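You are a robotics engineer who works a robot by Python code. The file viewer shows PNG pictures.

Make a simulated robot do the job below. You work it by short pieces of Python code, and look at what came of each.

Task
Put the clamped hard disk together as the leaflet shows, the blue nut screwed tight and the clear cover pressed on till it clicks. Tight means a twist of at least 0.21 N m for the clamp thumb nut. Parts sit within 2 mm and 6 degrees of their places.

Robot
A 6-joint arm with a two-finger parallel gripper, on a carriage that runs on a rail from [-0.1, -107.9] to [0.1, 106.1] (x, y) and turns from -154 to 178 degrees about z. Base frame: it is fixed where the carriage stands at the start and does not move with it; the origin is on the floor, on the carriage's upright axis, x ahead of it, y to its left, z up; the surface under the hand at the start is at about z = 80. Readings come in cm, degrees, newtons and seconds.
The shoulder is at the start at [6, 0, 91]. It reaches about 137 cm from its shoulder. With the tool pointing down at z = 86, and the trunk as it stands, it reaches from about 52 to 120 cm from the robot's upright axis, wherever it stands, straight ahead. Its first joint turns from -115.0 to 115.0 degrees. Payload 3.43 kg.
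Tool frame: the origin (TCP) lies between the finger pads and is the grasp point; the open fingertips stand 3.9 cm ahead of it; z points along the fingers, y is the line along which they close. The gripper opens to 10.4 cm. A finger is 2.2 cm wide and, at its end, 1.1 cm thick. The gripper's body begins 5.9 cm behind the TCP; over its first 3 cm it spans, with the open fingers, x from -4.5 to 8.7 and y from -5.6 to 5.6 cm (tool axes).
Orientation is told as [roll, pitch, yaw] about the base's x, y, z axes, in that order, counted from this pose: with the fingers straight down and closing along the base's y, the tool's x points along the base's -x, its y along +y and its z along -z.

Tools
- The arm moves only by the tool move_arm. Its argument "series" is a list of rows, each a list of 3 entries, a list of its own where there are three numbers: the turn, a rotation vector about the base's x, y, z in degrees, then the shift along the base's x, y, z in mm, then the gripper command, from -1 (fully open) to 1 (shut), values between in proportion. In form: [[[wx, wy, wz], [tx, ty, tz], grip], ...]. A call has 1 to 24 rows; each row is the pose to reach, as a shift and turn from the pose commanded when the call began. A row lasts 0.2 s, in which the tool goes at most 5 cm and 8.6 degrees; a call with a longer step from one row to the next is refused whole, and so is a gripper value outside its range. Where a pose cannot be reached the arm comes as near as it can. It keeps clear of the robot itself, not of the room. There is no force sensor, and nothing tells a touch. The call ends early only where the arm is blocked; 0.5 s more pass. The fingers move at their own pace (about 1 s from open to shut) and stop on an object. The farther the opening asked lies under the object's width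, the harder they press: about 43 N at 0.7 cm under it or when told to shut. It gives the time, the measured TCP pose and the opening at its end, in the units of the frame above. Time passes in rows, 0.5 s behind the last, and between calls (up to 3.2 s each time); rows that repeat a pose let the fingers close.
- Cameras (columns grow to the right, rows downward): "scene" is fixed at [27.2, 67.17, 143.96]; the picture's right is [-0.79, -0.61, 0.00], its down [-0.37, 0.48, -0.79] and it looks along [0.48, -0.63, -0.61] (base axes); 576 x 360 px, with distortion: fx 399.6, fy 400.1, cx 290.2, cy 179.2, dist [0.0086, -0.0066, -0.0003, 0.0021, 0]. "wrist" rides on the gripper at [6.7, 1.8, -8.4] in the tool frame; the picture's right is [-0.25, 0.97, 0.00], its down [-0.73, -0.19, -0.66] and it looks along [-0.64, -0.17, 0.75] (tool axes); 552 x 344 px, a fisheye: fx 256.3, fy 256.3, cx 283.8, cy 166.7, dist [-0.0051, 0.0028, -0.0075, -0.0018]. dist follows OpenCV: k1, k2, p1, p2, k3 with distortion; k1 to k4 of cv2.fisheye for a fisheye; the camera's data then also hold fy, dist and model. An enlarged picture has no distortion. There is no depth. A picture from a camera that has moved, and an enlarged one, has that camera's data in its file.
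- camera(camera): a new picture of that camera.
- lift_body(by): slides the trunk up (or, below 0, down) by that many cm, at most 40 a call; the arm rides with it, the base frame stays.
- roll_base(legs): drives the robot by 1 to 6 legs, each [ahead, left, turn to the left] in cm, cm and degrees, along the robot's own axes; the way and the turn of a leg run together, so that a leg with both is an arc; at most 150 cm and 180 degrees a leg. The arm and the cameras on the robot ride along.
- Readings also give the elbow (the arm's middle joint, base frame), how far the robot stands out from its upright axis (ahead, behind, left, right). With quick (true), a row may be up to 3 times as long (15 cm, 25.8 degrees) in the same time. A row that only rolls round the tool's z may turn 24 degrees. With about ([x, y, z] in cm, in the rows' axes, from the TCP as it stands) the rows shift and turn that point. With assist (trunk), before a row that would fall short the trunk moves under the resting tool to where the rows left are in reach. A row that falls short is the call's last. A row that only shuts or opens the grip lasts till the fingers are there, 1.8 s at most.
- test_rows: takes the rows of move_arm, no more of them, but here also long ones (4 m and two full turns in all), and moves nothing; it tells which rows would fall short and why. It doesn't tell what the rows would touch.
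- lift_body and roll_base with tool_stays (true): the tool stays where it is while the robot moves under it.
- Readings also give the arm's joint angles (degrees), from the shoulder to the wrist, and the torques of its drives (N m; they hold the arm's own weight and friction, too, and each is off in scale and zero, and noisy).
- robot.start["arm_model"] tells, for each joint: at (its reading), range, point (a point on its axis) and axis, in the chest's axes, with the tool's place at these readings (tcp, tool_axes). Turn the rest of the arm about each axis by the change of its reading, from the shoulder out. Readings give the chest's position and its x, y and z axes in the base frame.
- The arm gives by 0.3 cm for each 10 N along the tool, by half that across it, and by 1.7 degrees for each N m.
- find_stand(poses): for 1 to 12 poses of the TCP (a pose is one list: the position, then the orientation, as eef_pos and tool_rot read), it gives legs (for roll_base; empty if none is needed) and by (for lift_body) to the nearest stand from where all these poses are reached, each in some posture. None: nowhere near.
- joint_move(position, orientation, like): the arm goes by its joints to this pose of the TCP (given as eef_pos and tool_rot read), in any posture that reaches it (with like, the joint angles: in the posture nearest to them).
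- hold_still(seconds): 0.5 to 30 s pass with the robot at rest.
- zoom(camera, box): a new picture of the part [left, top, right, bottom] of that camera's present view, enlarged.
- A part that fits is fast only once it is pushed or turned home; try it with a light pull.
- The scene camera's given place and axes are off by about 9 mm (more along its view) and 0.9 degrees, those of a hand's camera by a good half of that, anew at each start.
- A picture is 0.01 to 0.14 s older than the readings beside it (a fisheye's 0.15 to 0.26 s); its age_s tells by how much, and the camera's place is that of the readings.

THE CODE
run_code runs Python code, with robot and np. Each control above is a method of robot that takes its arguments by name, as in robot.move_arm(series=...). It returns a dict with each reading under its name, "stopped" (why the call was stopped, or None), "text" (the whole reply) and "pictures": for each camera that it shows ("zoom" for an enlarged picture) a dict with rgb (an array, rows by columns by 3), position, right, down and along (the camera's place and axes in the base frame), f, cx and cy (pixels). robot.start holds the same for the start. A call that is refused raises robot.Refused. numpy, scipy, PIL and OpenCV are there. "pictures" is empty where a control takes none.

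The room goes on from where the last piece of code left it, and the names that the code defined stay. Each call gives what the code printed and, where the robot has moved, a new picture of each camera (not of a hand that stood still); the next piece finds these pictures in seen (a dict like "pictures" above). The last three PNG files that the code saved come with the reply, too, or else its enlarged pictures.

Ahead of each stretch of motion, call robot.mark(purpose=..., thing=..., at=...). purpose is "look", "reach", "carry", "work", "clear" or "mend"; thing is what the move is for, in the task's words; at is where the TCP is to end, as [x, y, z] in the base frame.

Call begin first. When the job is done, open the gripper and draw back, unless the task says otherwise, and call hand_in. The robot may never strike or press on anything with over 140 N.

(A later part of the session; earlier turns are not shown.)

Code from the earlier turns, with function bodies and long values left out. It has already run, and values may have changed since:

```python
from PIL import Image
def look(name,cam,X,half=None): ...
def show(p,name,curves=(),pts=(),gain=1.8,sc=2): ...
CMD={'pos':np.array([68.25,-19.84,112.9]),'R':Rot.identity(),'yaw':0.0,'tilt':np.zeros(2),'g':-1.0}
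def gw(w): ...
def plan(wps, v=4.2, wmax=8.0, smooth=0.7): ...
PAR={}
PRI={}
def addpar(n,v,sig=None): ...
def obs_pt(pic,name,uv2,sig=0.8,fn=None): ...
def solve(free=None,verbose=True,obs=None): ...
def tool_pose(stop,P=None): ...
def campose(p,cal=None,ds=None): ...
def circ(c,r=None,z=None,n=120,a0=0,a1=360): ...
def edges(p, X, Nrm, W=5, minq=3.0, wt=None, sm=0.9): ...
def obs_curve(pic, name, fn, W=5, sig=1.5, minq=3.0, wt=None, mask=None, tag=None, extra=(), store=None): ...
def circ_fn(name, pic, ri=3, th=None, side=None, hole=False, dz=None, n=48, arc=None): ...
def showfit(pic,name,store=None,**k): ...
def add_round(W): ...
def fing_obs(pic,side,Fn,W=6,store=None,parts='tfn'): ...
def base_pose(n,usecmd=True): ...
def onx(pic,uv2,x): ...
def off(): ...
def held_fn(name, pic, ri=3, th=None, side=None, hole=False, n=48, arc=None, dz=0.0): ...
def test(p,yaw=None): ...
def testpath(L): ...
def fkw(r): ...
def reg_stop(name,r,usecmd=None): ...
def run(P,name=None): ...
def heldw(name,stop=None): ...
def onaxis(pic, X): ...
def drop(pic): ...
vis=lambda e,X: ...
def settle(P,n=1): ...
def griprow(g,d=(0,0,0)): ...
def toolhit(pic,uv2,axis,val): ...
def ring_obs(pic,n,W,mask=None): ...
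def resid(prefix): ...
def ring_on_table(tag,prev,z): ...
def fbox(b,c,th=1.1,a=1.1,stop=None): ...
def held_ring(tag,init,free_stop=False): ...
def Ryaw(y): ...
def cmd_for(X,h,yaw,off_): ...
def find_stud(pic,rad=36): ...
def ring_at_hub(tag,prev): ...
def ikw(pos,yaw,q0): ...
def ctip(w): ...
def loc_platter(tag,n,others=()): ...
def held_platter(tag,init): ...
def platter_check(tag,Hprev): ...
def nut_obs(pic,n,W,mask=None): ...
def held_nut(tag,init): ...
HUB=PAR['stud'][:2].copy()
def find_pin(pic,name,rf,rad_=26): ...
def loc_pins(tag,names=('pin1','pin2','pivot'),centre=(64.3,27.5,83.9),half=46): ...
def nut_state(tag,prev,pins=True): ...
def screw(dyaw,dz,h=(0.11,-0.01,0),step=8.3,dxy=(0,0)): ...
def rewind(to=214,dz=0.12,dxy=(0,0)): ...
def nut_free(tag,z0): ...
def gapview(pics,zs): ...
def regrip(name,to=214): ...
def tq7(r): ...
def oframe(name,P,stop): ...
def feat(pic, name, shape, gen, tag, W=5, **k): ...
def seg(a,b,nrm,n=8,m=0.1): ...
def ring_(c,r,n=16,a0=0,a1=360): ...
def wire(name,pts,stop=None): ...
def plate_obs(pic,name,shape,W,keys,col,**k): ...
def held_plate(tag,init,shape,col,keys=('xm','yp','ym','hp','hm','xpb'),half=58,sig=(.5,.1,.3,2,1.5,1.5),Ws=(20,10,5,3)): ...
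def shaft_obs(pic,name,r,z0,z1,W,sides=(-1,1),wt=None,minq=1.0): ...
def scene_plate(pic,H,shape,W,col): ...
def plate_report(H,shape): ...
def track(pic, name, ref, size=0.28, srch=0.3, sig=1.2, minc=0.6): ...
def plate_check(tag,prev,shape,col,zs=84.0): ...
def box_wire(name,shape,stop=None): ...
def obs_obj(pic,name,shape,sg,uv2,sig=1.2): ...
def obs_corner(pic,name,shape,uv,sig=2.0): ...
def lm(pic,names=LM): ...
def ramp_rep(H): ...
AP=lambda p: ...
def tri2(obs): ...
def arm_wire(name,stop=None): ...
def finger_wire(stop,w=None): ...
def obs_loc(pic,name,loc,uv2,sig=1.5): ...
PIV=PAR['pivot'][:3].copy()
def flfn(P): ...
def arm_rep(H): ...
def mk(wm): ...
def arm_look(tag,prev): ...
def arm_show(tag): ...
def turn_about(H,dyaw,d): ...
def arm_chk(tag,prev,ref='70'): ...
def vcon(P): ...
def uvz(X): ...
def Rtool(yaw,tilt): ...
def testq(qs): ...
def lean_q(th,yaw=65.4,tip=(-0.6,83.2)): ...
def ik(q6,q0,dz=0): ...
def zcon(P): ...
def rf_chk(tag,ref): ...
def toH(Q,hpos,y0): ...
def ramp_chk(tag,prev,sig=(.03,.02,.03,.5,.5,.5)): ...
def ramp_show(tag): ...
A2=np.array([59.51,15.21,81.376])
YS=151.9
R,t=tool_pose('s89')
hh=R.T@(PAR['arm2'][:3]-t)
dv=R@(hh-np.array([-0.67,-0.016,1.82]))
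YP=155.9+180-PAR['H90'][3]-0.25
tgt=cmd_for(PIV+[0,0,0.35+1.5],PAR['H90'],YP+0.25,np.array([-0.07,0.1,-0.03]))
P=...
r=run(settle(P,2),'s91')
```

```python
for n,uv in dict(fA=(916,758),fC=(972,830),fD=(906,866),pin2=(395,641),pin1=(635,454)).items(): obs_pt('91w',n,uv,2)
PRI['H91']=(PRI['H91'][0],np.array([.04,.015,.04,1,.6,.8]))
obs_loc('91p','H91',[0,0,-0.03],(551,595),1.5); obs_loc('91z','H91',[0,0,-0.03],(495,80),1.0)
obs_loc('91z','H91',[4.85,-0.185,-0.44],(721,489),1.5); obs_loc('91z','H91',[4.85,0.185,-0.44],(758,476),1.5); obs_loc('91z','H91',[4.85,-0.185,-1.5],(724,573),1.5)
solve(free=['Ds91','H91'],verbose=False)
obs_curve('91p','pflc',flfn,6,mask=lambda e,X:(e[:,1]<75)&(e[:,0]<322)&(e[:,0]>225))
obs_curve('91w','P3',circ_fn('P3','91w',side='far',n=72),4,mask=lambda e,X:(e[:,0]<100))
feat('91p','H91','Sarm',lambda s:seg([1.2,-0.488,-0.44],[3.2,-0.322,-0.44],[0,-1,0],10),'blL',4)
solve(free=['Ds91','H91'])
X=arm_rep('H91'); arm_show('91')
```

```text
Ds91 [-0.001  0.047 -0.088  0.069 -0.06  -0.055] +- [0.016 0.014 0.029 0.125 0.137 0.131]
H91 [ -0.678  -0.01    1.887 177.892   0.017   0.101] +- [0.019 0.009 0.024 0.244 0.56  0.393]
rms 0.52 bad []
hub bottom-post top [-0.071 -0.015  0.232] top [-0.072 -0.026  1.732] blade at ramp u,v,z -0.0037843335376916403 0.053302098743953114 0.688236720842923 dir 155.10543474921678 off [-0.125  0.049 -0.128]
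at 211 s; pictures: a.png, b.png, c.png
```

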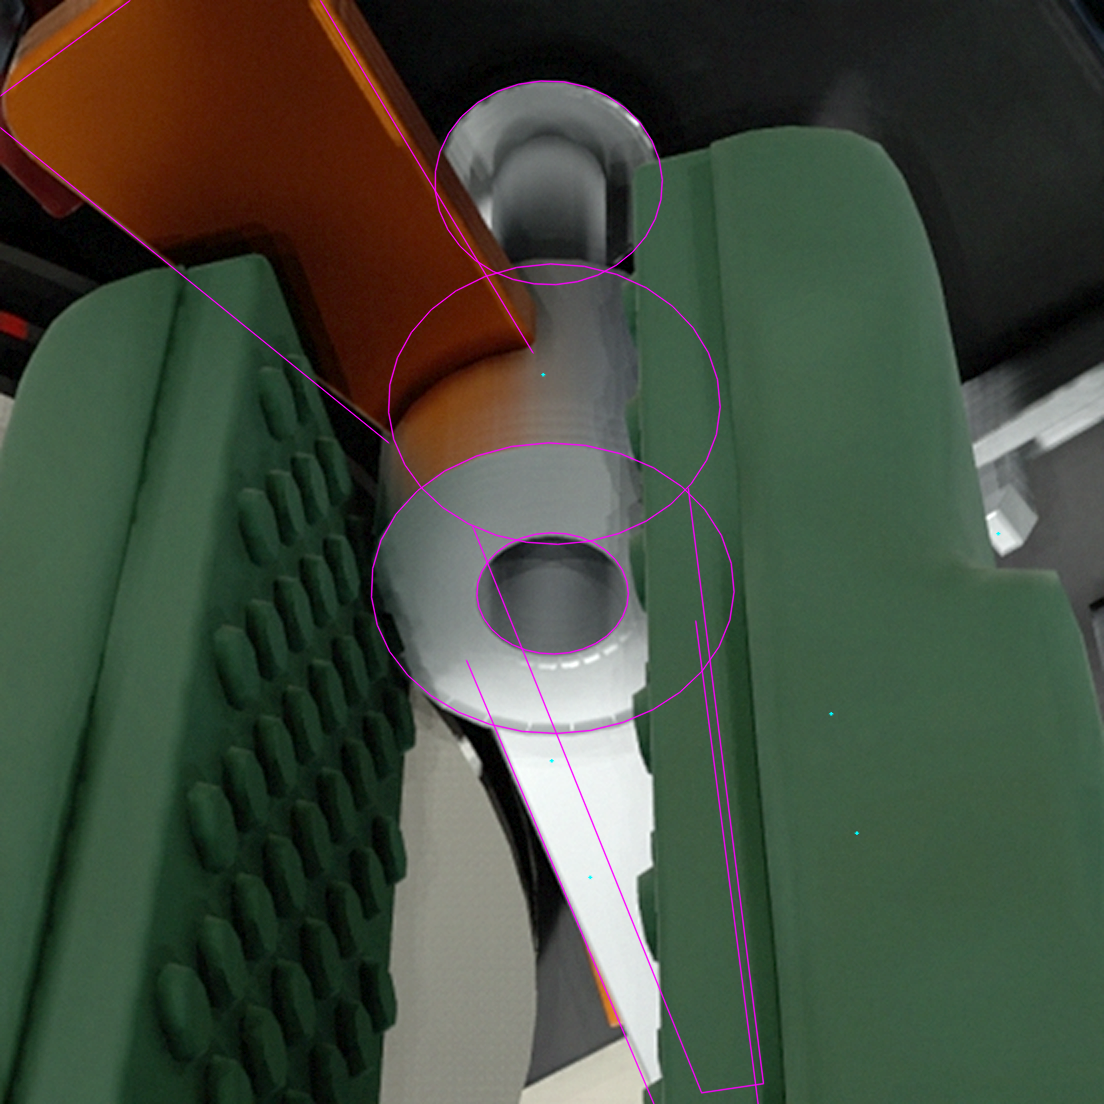

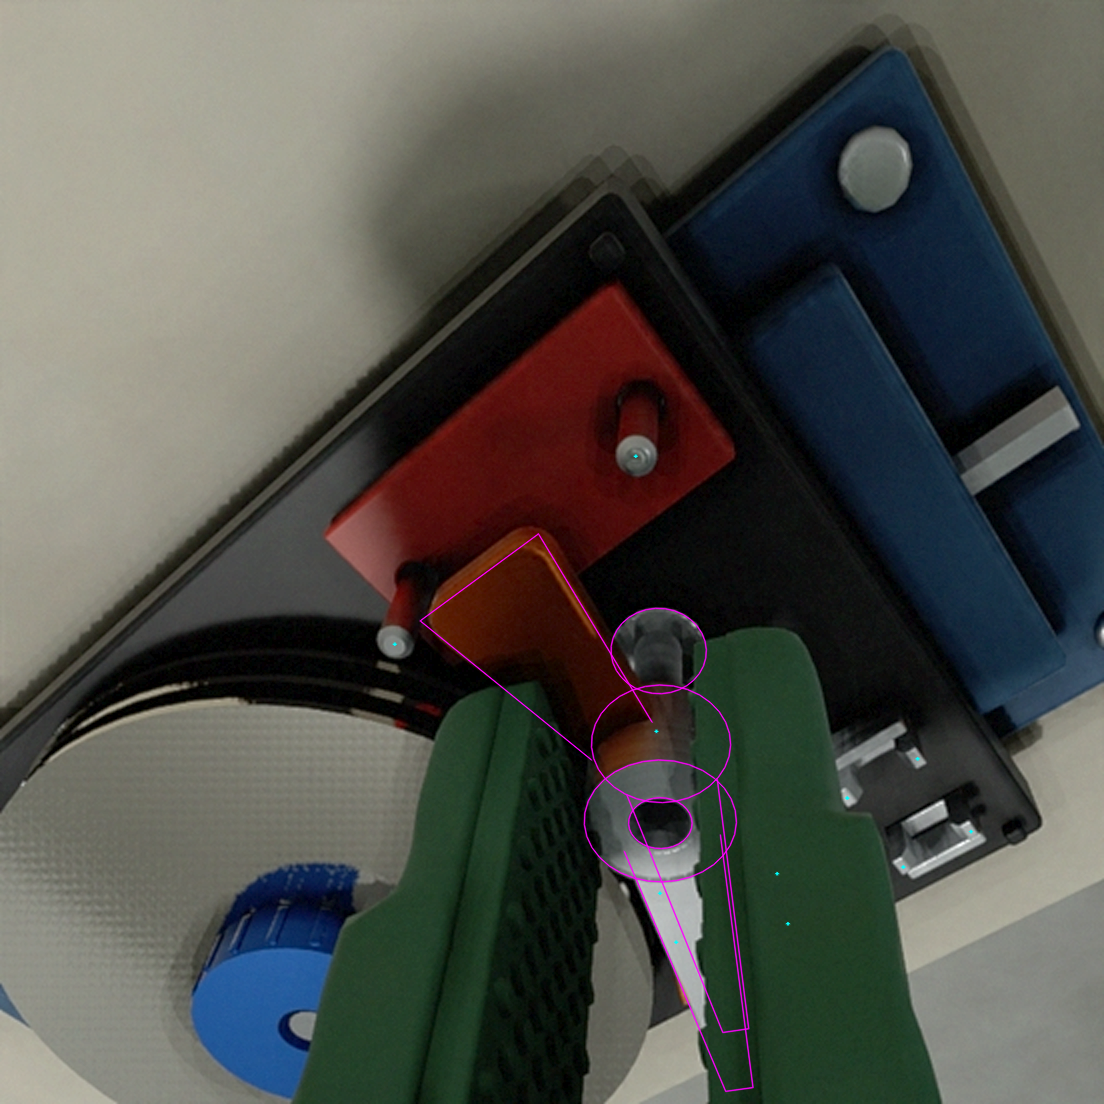

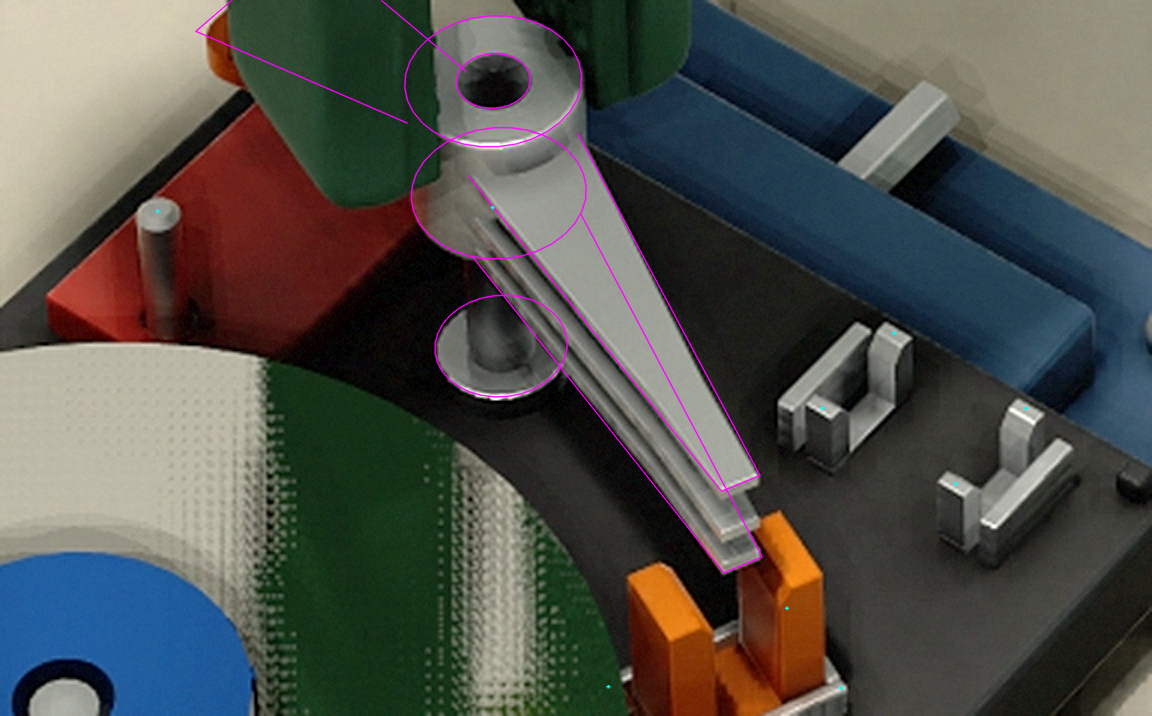

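```python
def arm_chk(tag,prev,ref):
    arm_look(tag,prev); H='H'+tag; PRI[H]=(PRI[H][0],np.array([.025,.015,.025,1.5,.6,.8]))
    print([track(tag+'w',n,ref+'w') for n in ('fA','fC','fD','pin1','pin2')])
    solve(free=['Ds'+tag],verbose=False)
    for W in (7,3):
        obs_curve(tag+'w','P3',circ_fn('P3',tag+'w',side='far',n=72),min(W,4),mask=lambda e,X:(e[:,0]<100))
        feat(tag+'p',H,'Sarm',lambda s:ring_([0,0,-0.03],0.33,16),'hole',W)
        feat(tag+'z',H,'Sarm',lambda s:ring_([0,0,-0.03],0.33,16),'hole',W)
        feat(tag+'z',H,'Sarm',lambda s:seg([1.0,0.505,-0.44],[4.0,0.255,-0.44],[0,1,0],10),'bl',W)
        feat(tag+'p',H,'Sarm',lambda s:seg([1.2,-0.488,-0.44],[3.2,-0.322,-0.44],[0,-1,0],10),'blL',W)
        solve(free=['Ds'+tag,H],verbose=W==3)
    X=arm_rep(H); cv=arm_wire(H)+[ring_(PAR['pflc'][:3],PAR['pflc'][3],33,0,371.25)[0]]
    a=show(tag+'p',None,curves=cv,pts=lm(tag+'p'),gain=2,sc=1); b=show(tag+'w',None,curves=cv,pts=lm(tag+'w'),gain=2,sc=1); Image.fromarray(np.hstack([a,b])).save('a.png')
    show(tag+'z','b.png',curves=cv,pts=lm(tag+'z'),gain=2.2)
    look(tag+'r','scene',[59.4,29.2,82.9],20); show(tag+'r','c.png',gain=2.2); return X
tgt=turn_about('H91',0.7,[0.055,0.015,-0.1])
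r=run(settle(plan([dict(p=tgt,yaw=CMD['yaw']+0.7,n=1)],smooth=0),2),'s92'); X=arm_chk('92','91','91')
```

```text
read-cmd: eef [-0.033 -0.036 -0.017] cam [0.057 0.059 0.042] fk [-0.103  0.049  0.131] rpy [ -0.319  -0.219 158.246]
s92 rows 3 t 211.9 cmd [64.083 27.056 87.667] 157.98 w 1.48 tq [1.24, -64.56, 1.03, -10.59, 0.03, -0.62, 0.2] q [-13.8, 40.4, 0.0, 98.1, 0.5, 41.3, -114.4]
[0.99, 0.99, 0.99, 0.99, 0.99]
Ds92 [-0.029 -0.011 -0.074  0.031  0.003 -0.032] +- [0.015 0.014 0.022 0.121 0.134 0.121]
H92 [ -0.69   -0.015   1.893 177.639  -0.003   0.792] +- [0.013 0.006 0.017 0.261 0.563 0.5  ]
rms 0.33 bad []
hub bottom-post top [ 0.059 -0.039  0.238] top [ 0.042 -0.041  1.738] blade at ramp u,v,z -0.029047341996352827 -0.07536397912992897 0.6395578593773052 dir 155.84840296201446 off [-0.055  0.013 -0.015]
at 212 s; pictures: scene, wrist, a.png, b.png, c.png
```

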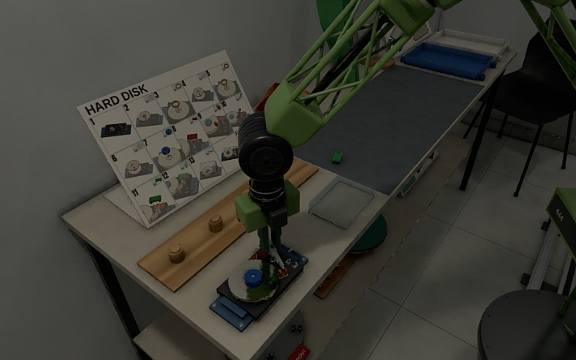

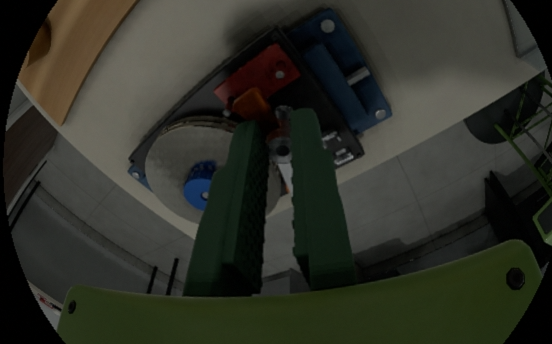

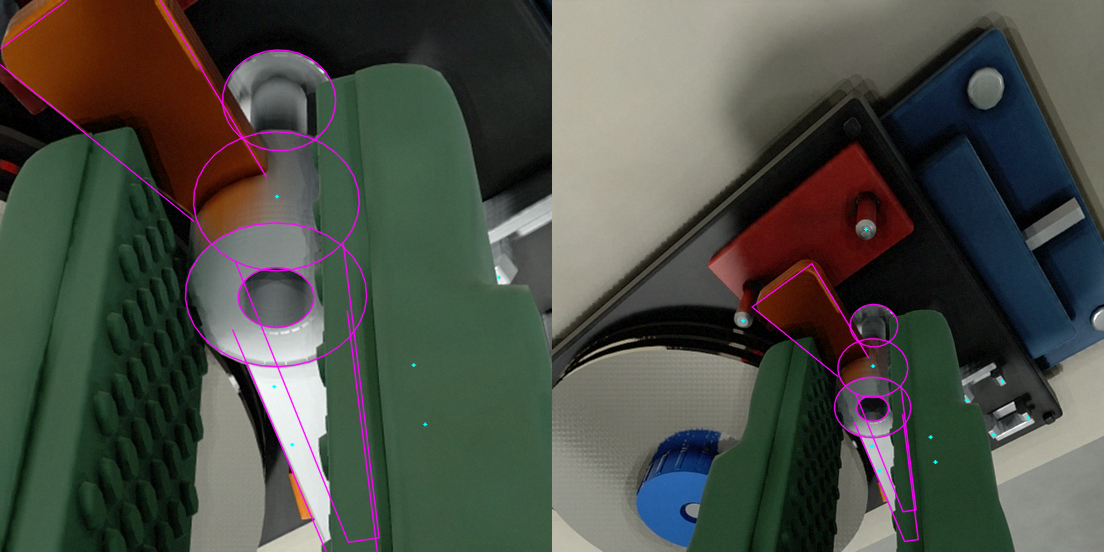

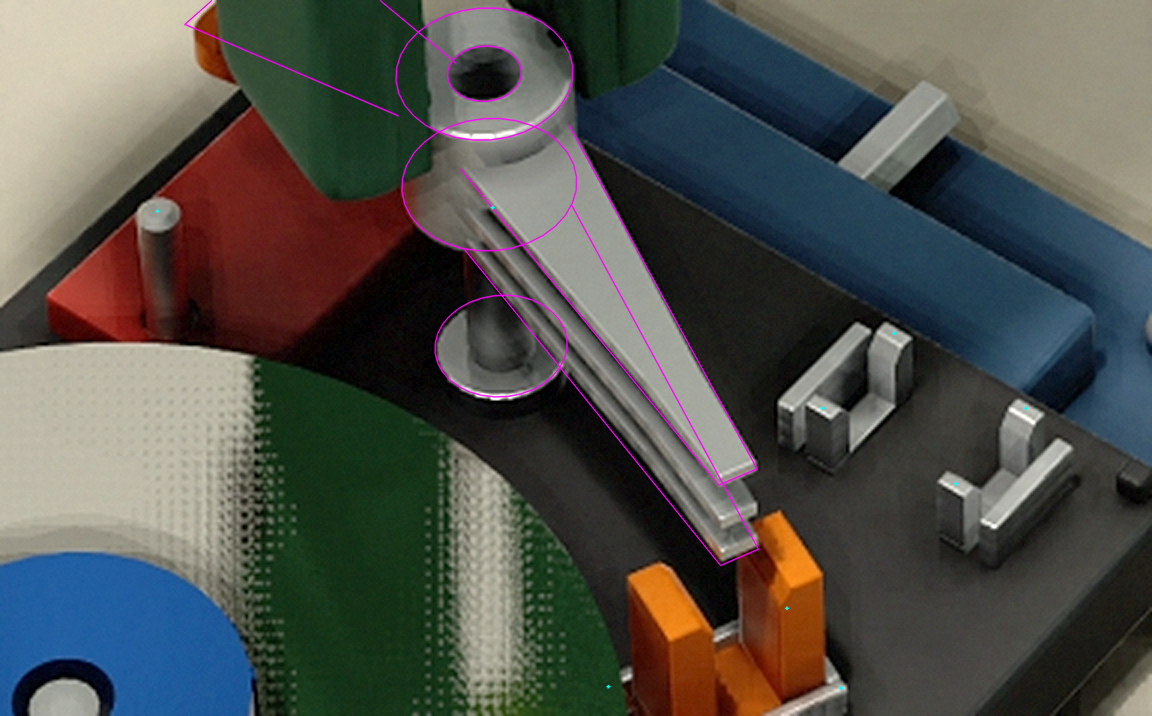

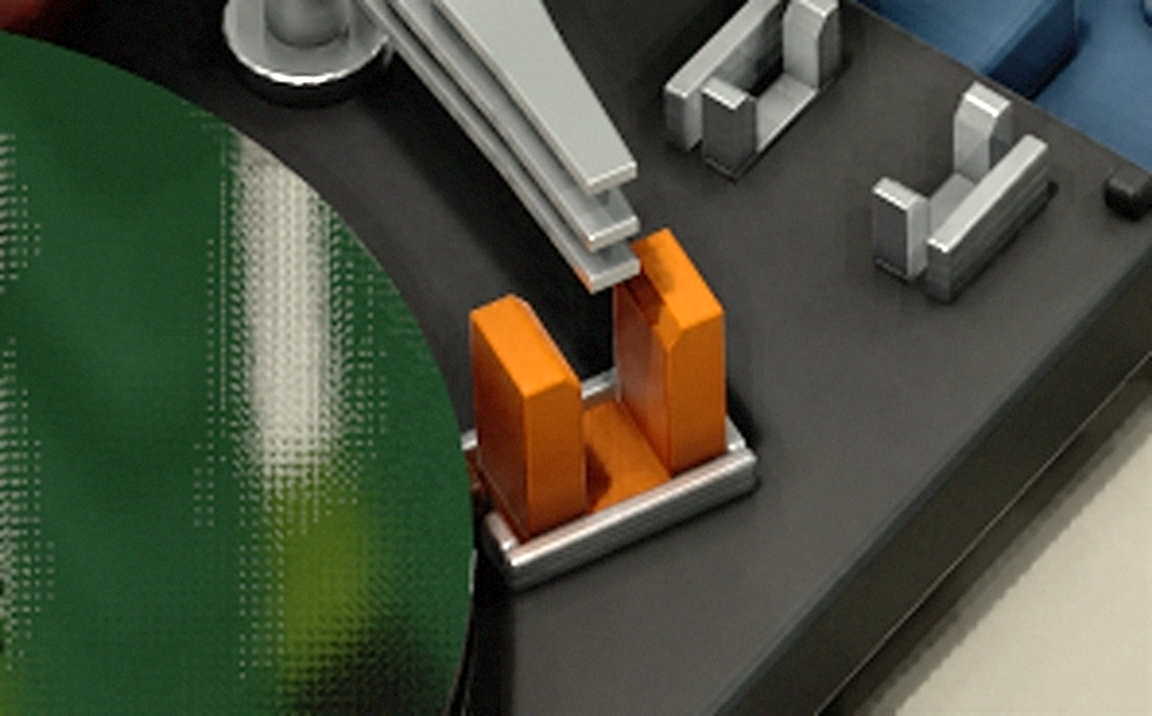

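```python
r=run(settle(plan([dict(d=[-0.035,0.03,-0.1]),dict(d=[0,0,-0.42],n=2)],smooth=0),2),'s93'); X=arm_chk('93','92','92')
```

```text
read-cmd: eef [-0.048  0.064  0.163] cam [ 0.039 -0.011  0.294] fk [-0.113  0.079  0.306] rpy [ -0.241  -0.518 158.247]
s93 rows 5 t 213.0 cmd [64.048 27.086 87.147] 157.98 w 1.48 tq [2.51, -60.76, 1.24, -10.03, -0.29, -1.15, 0.19] q [-13.8, 40.7, 0.0, 98.0, 0.8, 41.4, -114.6]
[0.99, 0.99, 0.99, 0.99, 0.99]
Ds93 [ 0.034 -0.006 -0.017  0.043 -0.027 -0.01 ] +- [0.015 0.013 0.021 0.113 0.134 0.12 ]
H93 [ -0.693  -0.016   1.896 177.688  -0.017   0.994] +- [0.012 0.006 0.016 0.231 0.562 0.461]
rms 0.21 bad []
hub bottom-post top [ 0.058  0.018 -0.023] top [0.043 0.016 1.477] blade at ramp u,v,z 0.016708355035669677 -0.05066801094509998 0.3844193865989496 dir 155.92098703700285 off [-0.007  0.038  0.244]
at 213 s; pictures: scene, wrist, a.png, b.png, c.png
```

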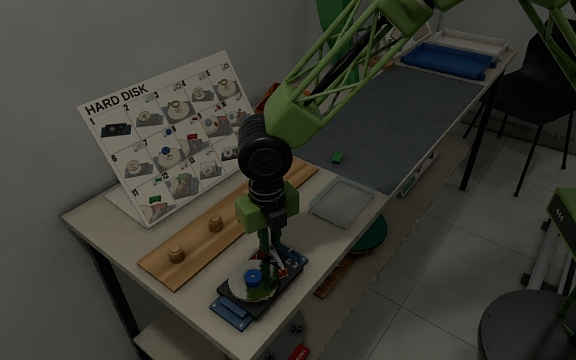

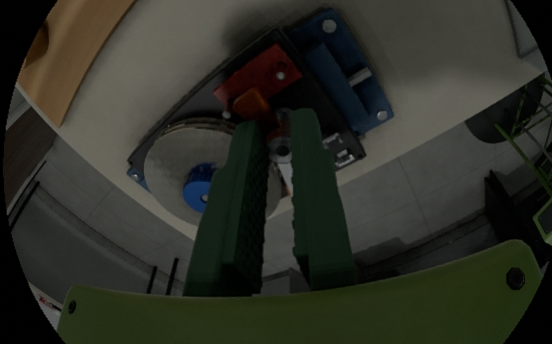

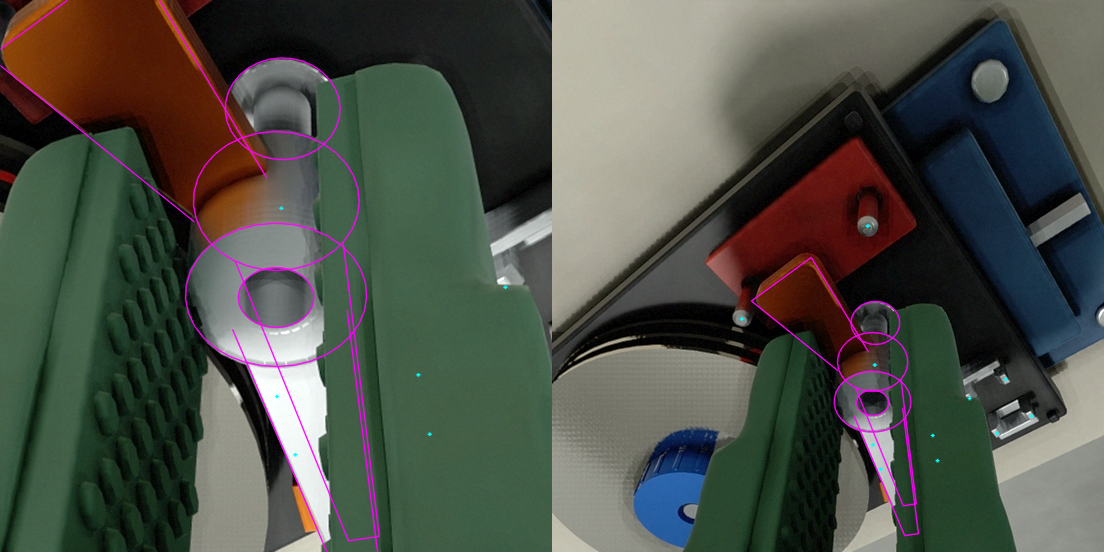

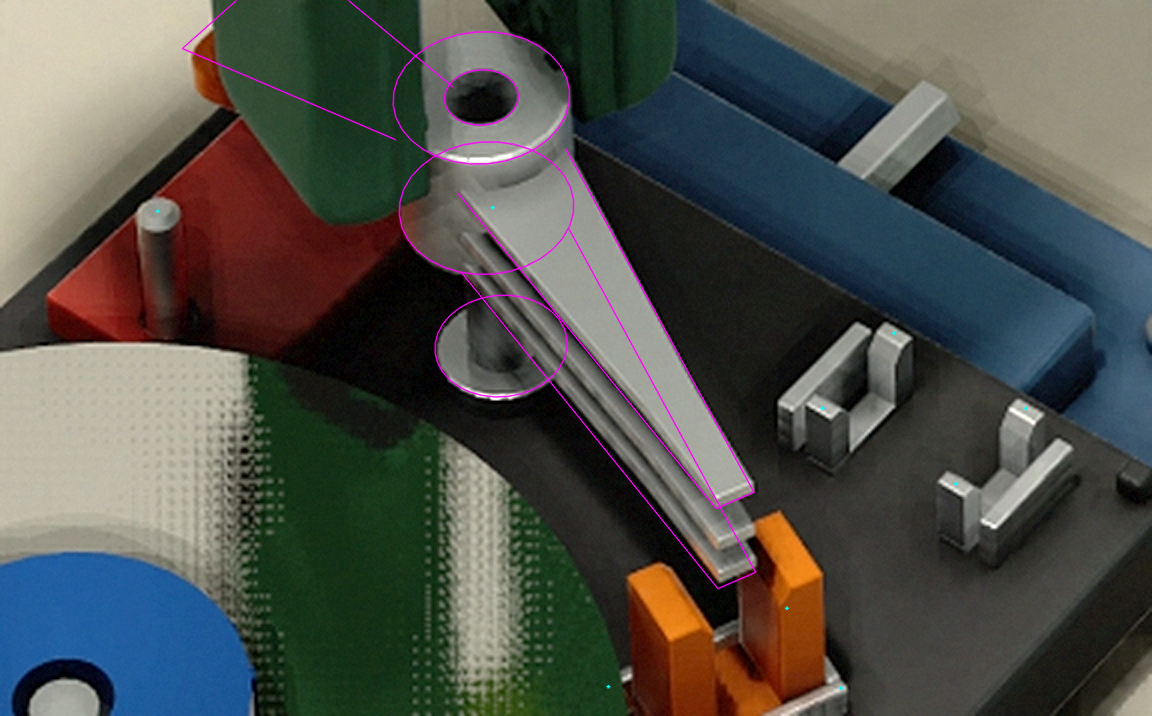

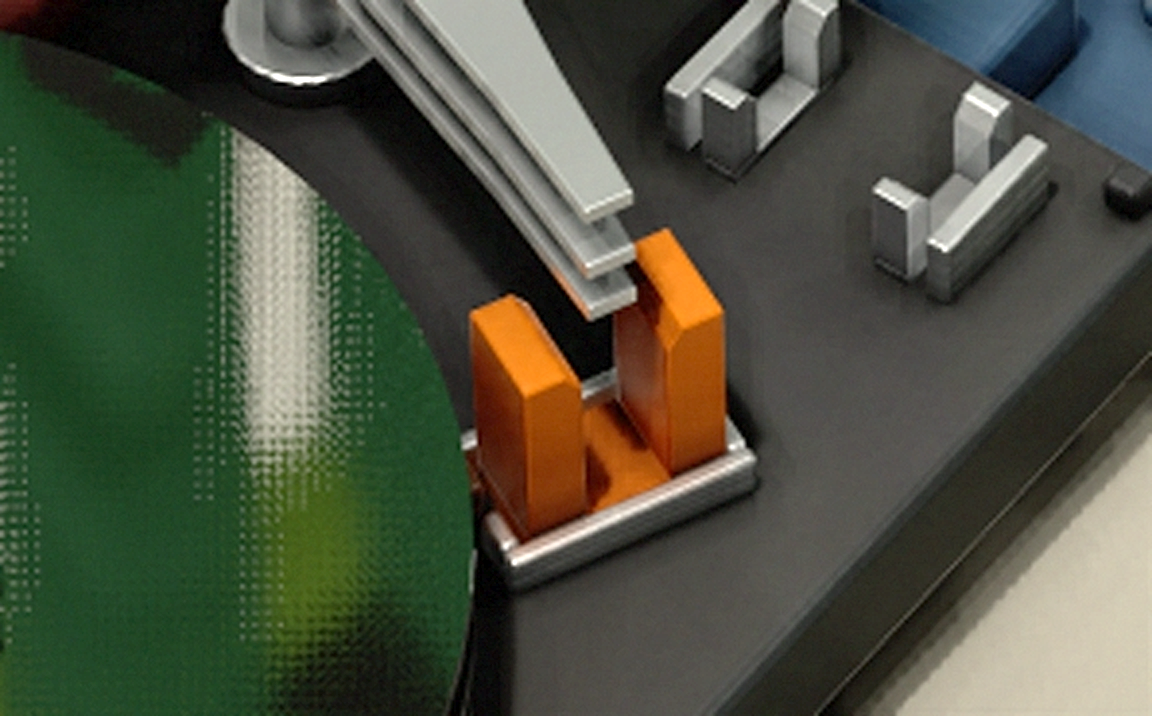

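```python
r=run(settle(plan([dict(d=[-0.04,-0.01,0.2]),dict(d=[-0.025,-0.01,0]),dict(d=[0,0,-0.15])],smooth=0),2),'s94'); X=arm_chk('94','93','93')
```

```text
read-cmd: eef [-0.073 -0.096 -0.027] cam [ 0.039 -0.086 -0.153] fk [0.028 0.047 0.112] rpy [ -0.317  -0.261 158.213]
s94 rows 5 t 214.1 cmd [63.983 27.066 87.197] 157.98 w 1.48 tq [1.08, -64.76, 1.41, -10.88, -0.08, -0.57, 0.05] q [-13.8, 40.7, 0.0, 98.2, 0.5, 40.9, -114.3]
[0.99, 0.99, 1.0, 0.99, 0.99]
Ds94 [ 0.019  0.095 -0.022  0.039 -0.034 -0.005] +- [0.015 0.013 0.021 0.111 0.134 0.119]
H94 [ -0.693  -0.016   1.895 177.756  -0.046   0.786] +- [0.012 0.006 0.016 0.22  0.563 0.451]
rms 0.27 bad []
hub bottom-post top [ 0.029  0.012 -0.256] top [0.012 0.008 1.244] blade at ramp u,v,z -0.003734549107079469 -0.026519530017553614 0.1469486984011752 dir 155.95933528206956 off [ 0.017  0.05  -0.038]
at 214 s; pictures: scene, wrist, a.png, b.png, c.png
```

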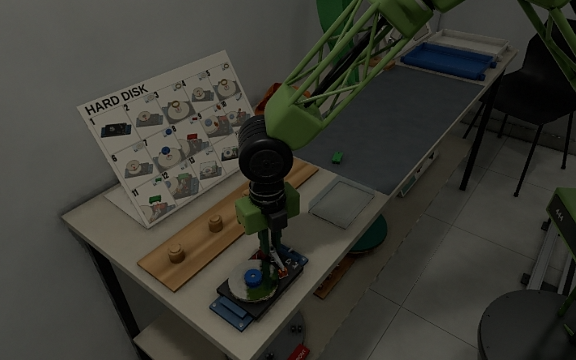

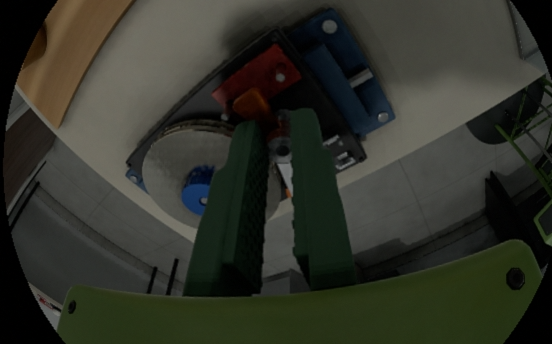

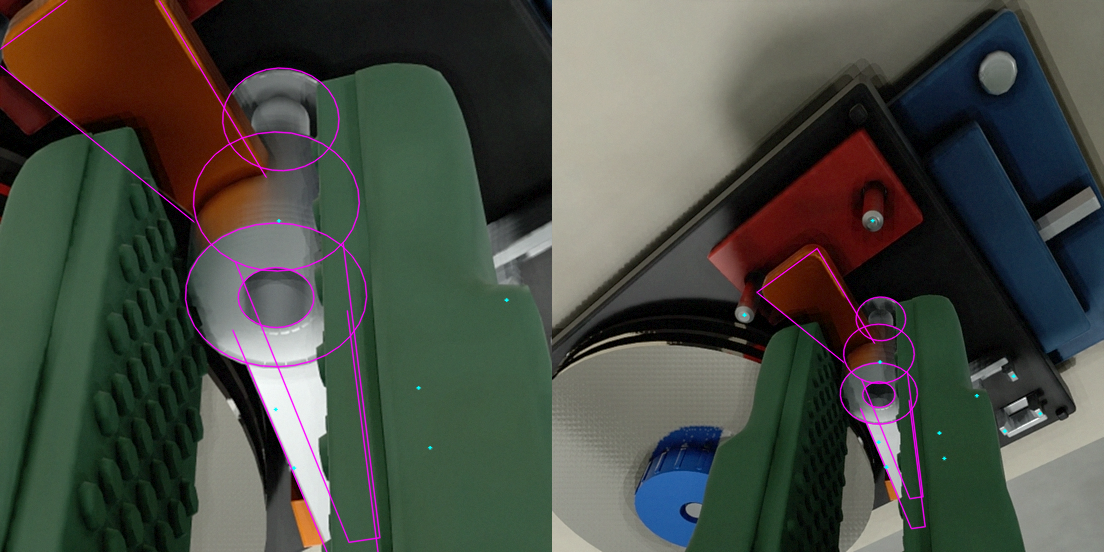

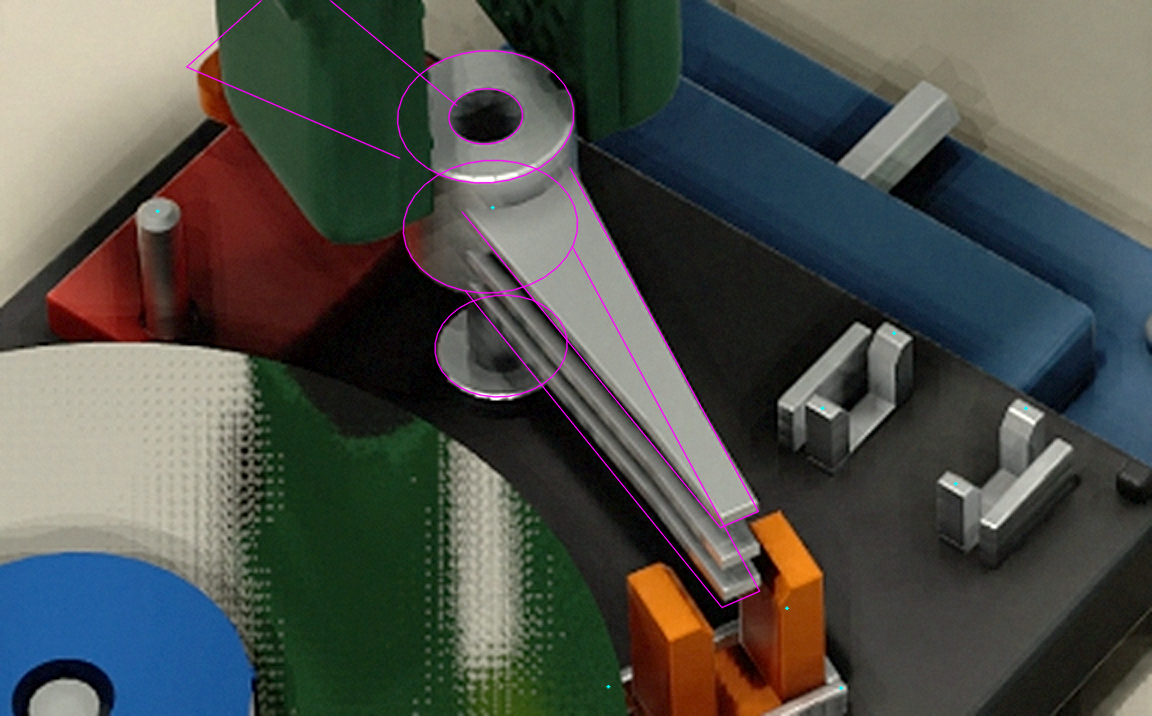

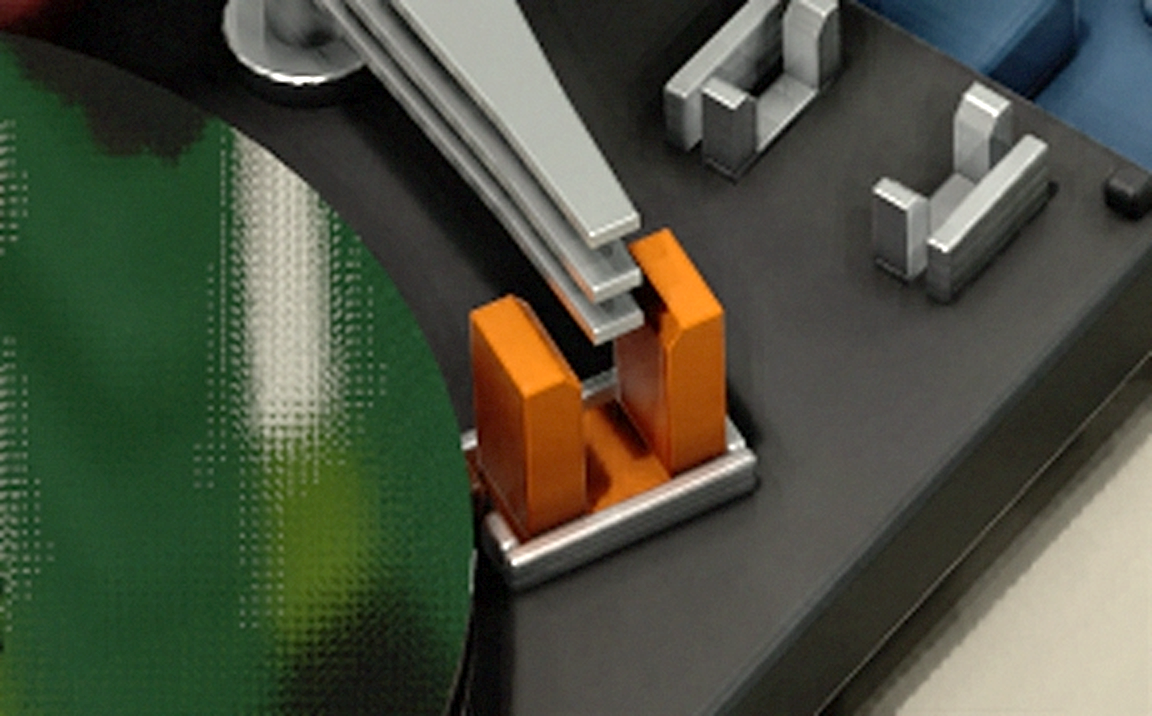

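```python
r=run(settle(plan([dict(d=[-0.02,-0.005,-0.5],n=3)],smooth=0),2),'s95'); X=arm_chk('95','94','94')
```

```text
read-cmd: eef [0.017 0.069 0.073] cam [-0.009  0.006 -0.008] fk [-0.012  0.047  0.064] rpy [ -0.315  -0.307 158.184]
s95 rows 5 t 215.2 cmd [63.963 27.061 86.697] 157.98 w 1.48 tq [1.68, -65.27, 1.04, -10.92, -0.2, -0.43, 0.29] q [-13.8, 41.0, 0.0, 98.4, 0.6, 40.5, -114.3]
[0.99, 0.99, 0.99, 0.99, 0.97]
Ds95 [ 0.028 -0.008 -0.088  0.007 -0.032  0.02 ] +- [0.014 0.013 0.021 0.118 0.134 0.118]
H95 [ -0.694  -0.017   1.897 177.756  -0.047   0.83 ] +- [0.012 0.006 0.017 0.216 0.561 0.446]
rms 0.21 bad []
hub bottom-post top [ 0.015 -0.011 -0.758] top [-0.001 -0.014  0.742] blade at ramp u,v,z -0.029757533248772325 -0.024116452409961114 -0.35581007784278995 dir 155.95548353458761 off [ 0.027  0.033 -0.038]
at 215 s; pictures: scene, wrist, a.png, b.png, c.png
```

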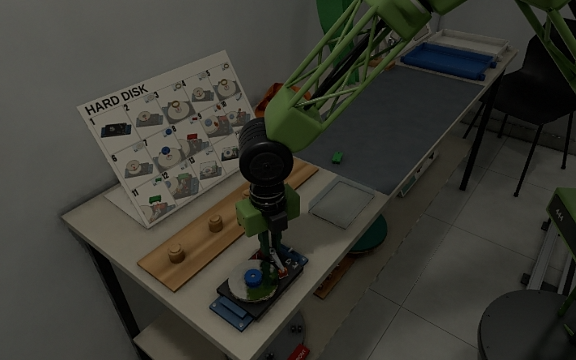

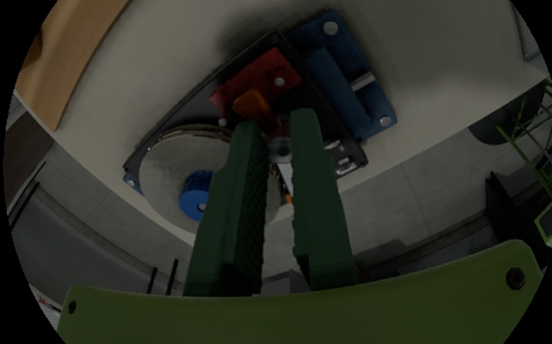

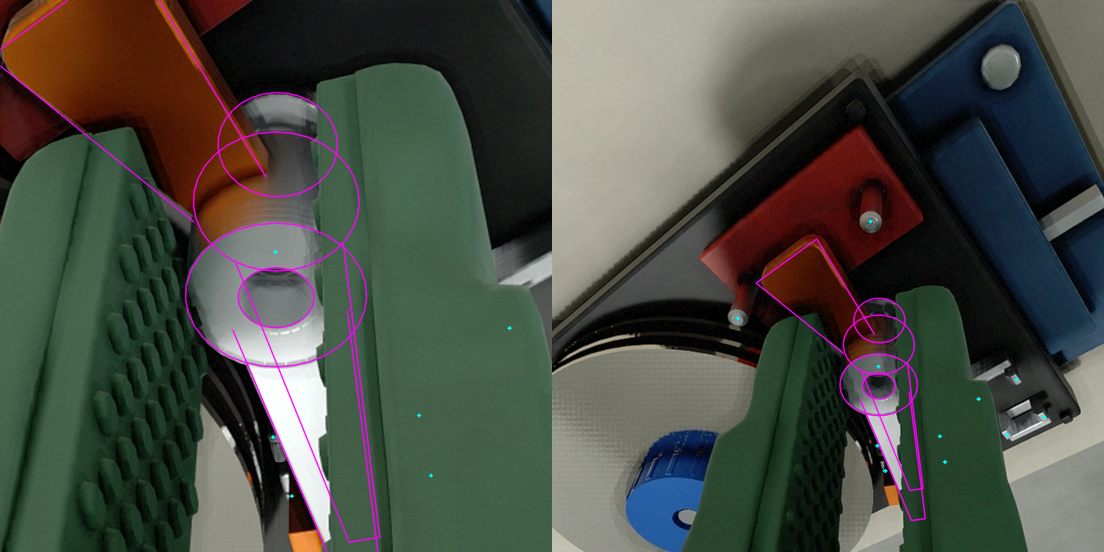

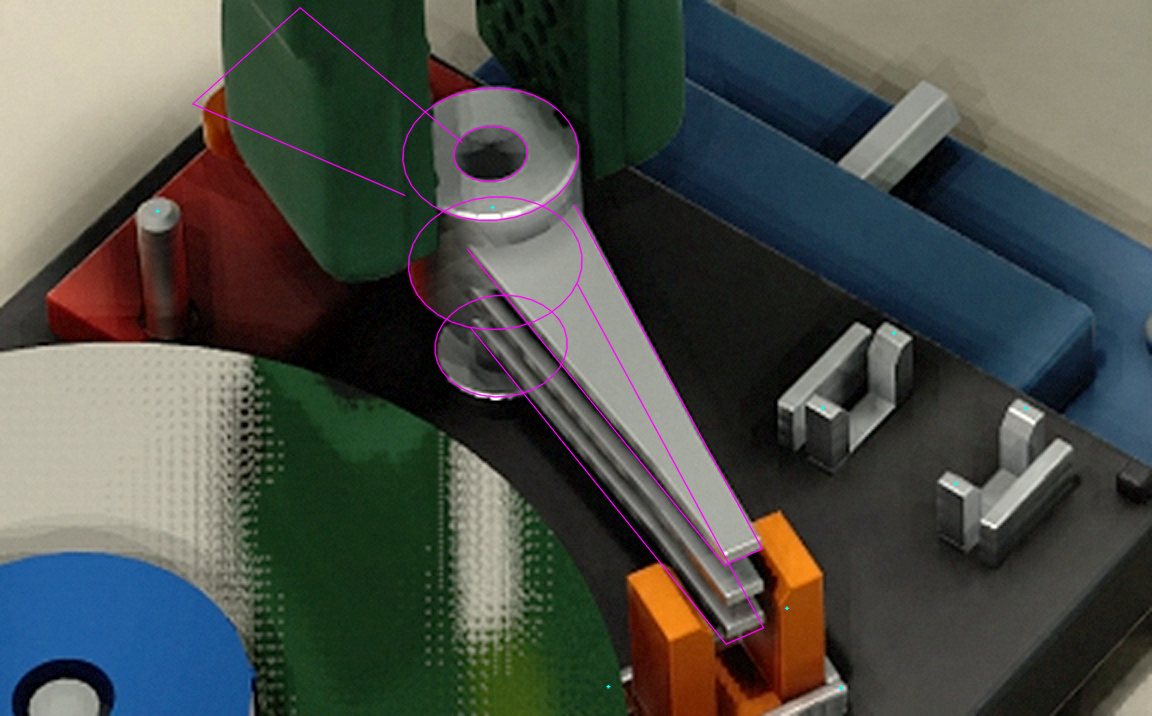

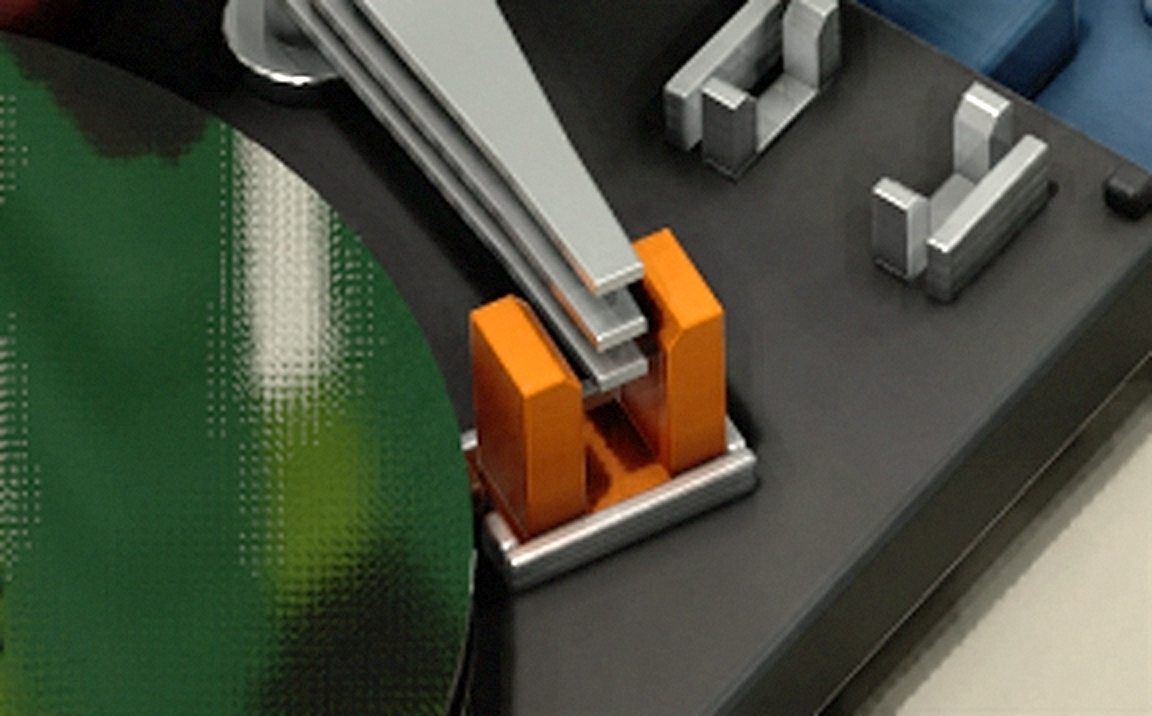

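```python
r=run(settle(plan([dict(d=[-0.01,0.005,-0.6],n=3)],smooth=0),2),'s96'); X=arm_chk('96','95','95')
F=finger_wire('s96'); print([round(float(np.linalg.norm(f[:,:2]-HUB[:2],axis=1).min()-4.75),2) for f in F],F[0][1,2])
```

```text
read-cmd: eef [-0.053 -0.026 -0.107] cam [ 0.108  0.022 -0.111] fk [-0.072  0.127  0.117] rpy [ -0.321  -0.236 158.247]
s96 rows 5 t 216.3 cmd [63.953 27.066 86.097] 157.98 w 1.48 tq [1.08, -65.33, 1.09, -10.85, -0.01, -0.33, 0.03] q [-13.9, 41.3, 0.0, 98.6, 0.5, 39.9, -114.3]
[0.99, 0.99, 0.99, 0.98, 0.97]
Ds96 [ 0.004 -0.014 -0.047  0.009 -0.01  -0.014] +- [0.014 0.013 0.021 0.145 0.133 0.117]
H96 [ -0.695  -0.019   1.899 177.738  -0.058   0.869] +- [0.013 0.006 0.017 0.219 0.561 0.447]
rms 0.23 bad []
hub bottom-post top [-0.019 -0.012 -1.396] top [-0.038 -0.014  0.104] blade at ramp u,v,z -0.04561709177935349 0.006393442874921745 -1.0004577955965033 dir 155.96658557261767 off [-0.001  0.027 -0.074]
[2.53, 0.25] 83.5571565176777
at 216 s; pictures: scene, wrist, a.png, b.png, c.png
```

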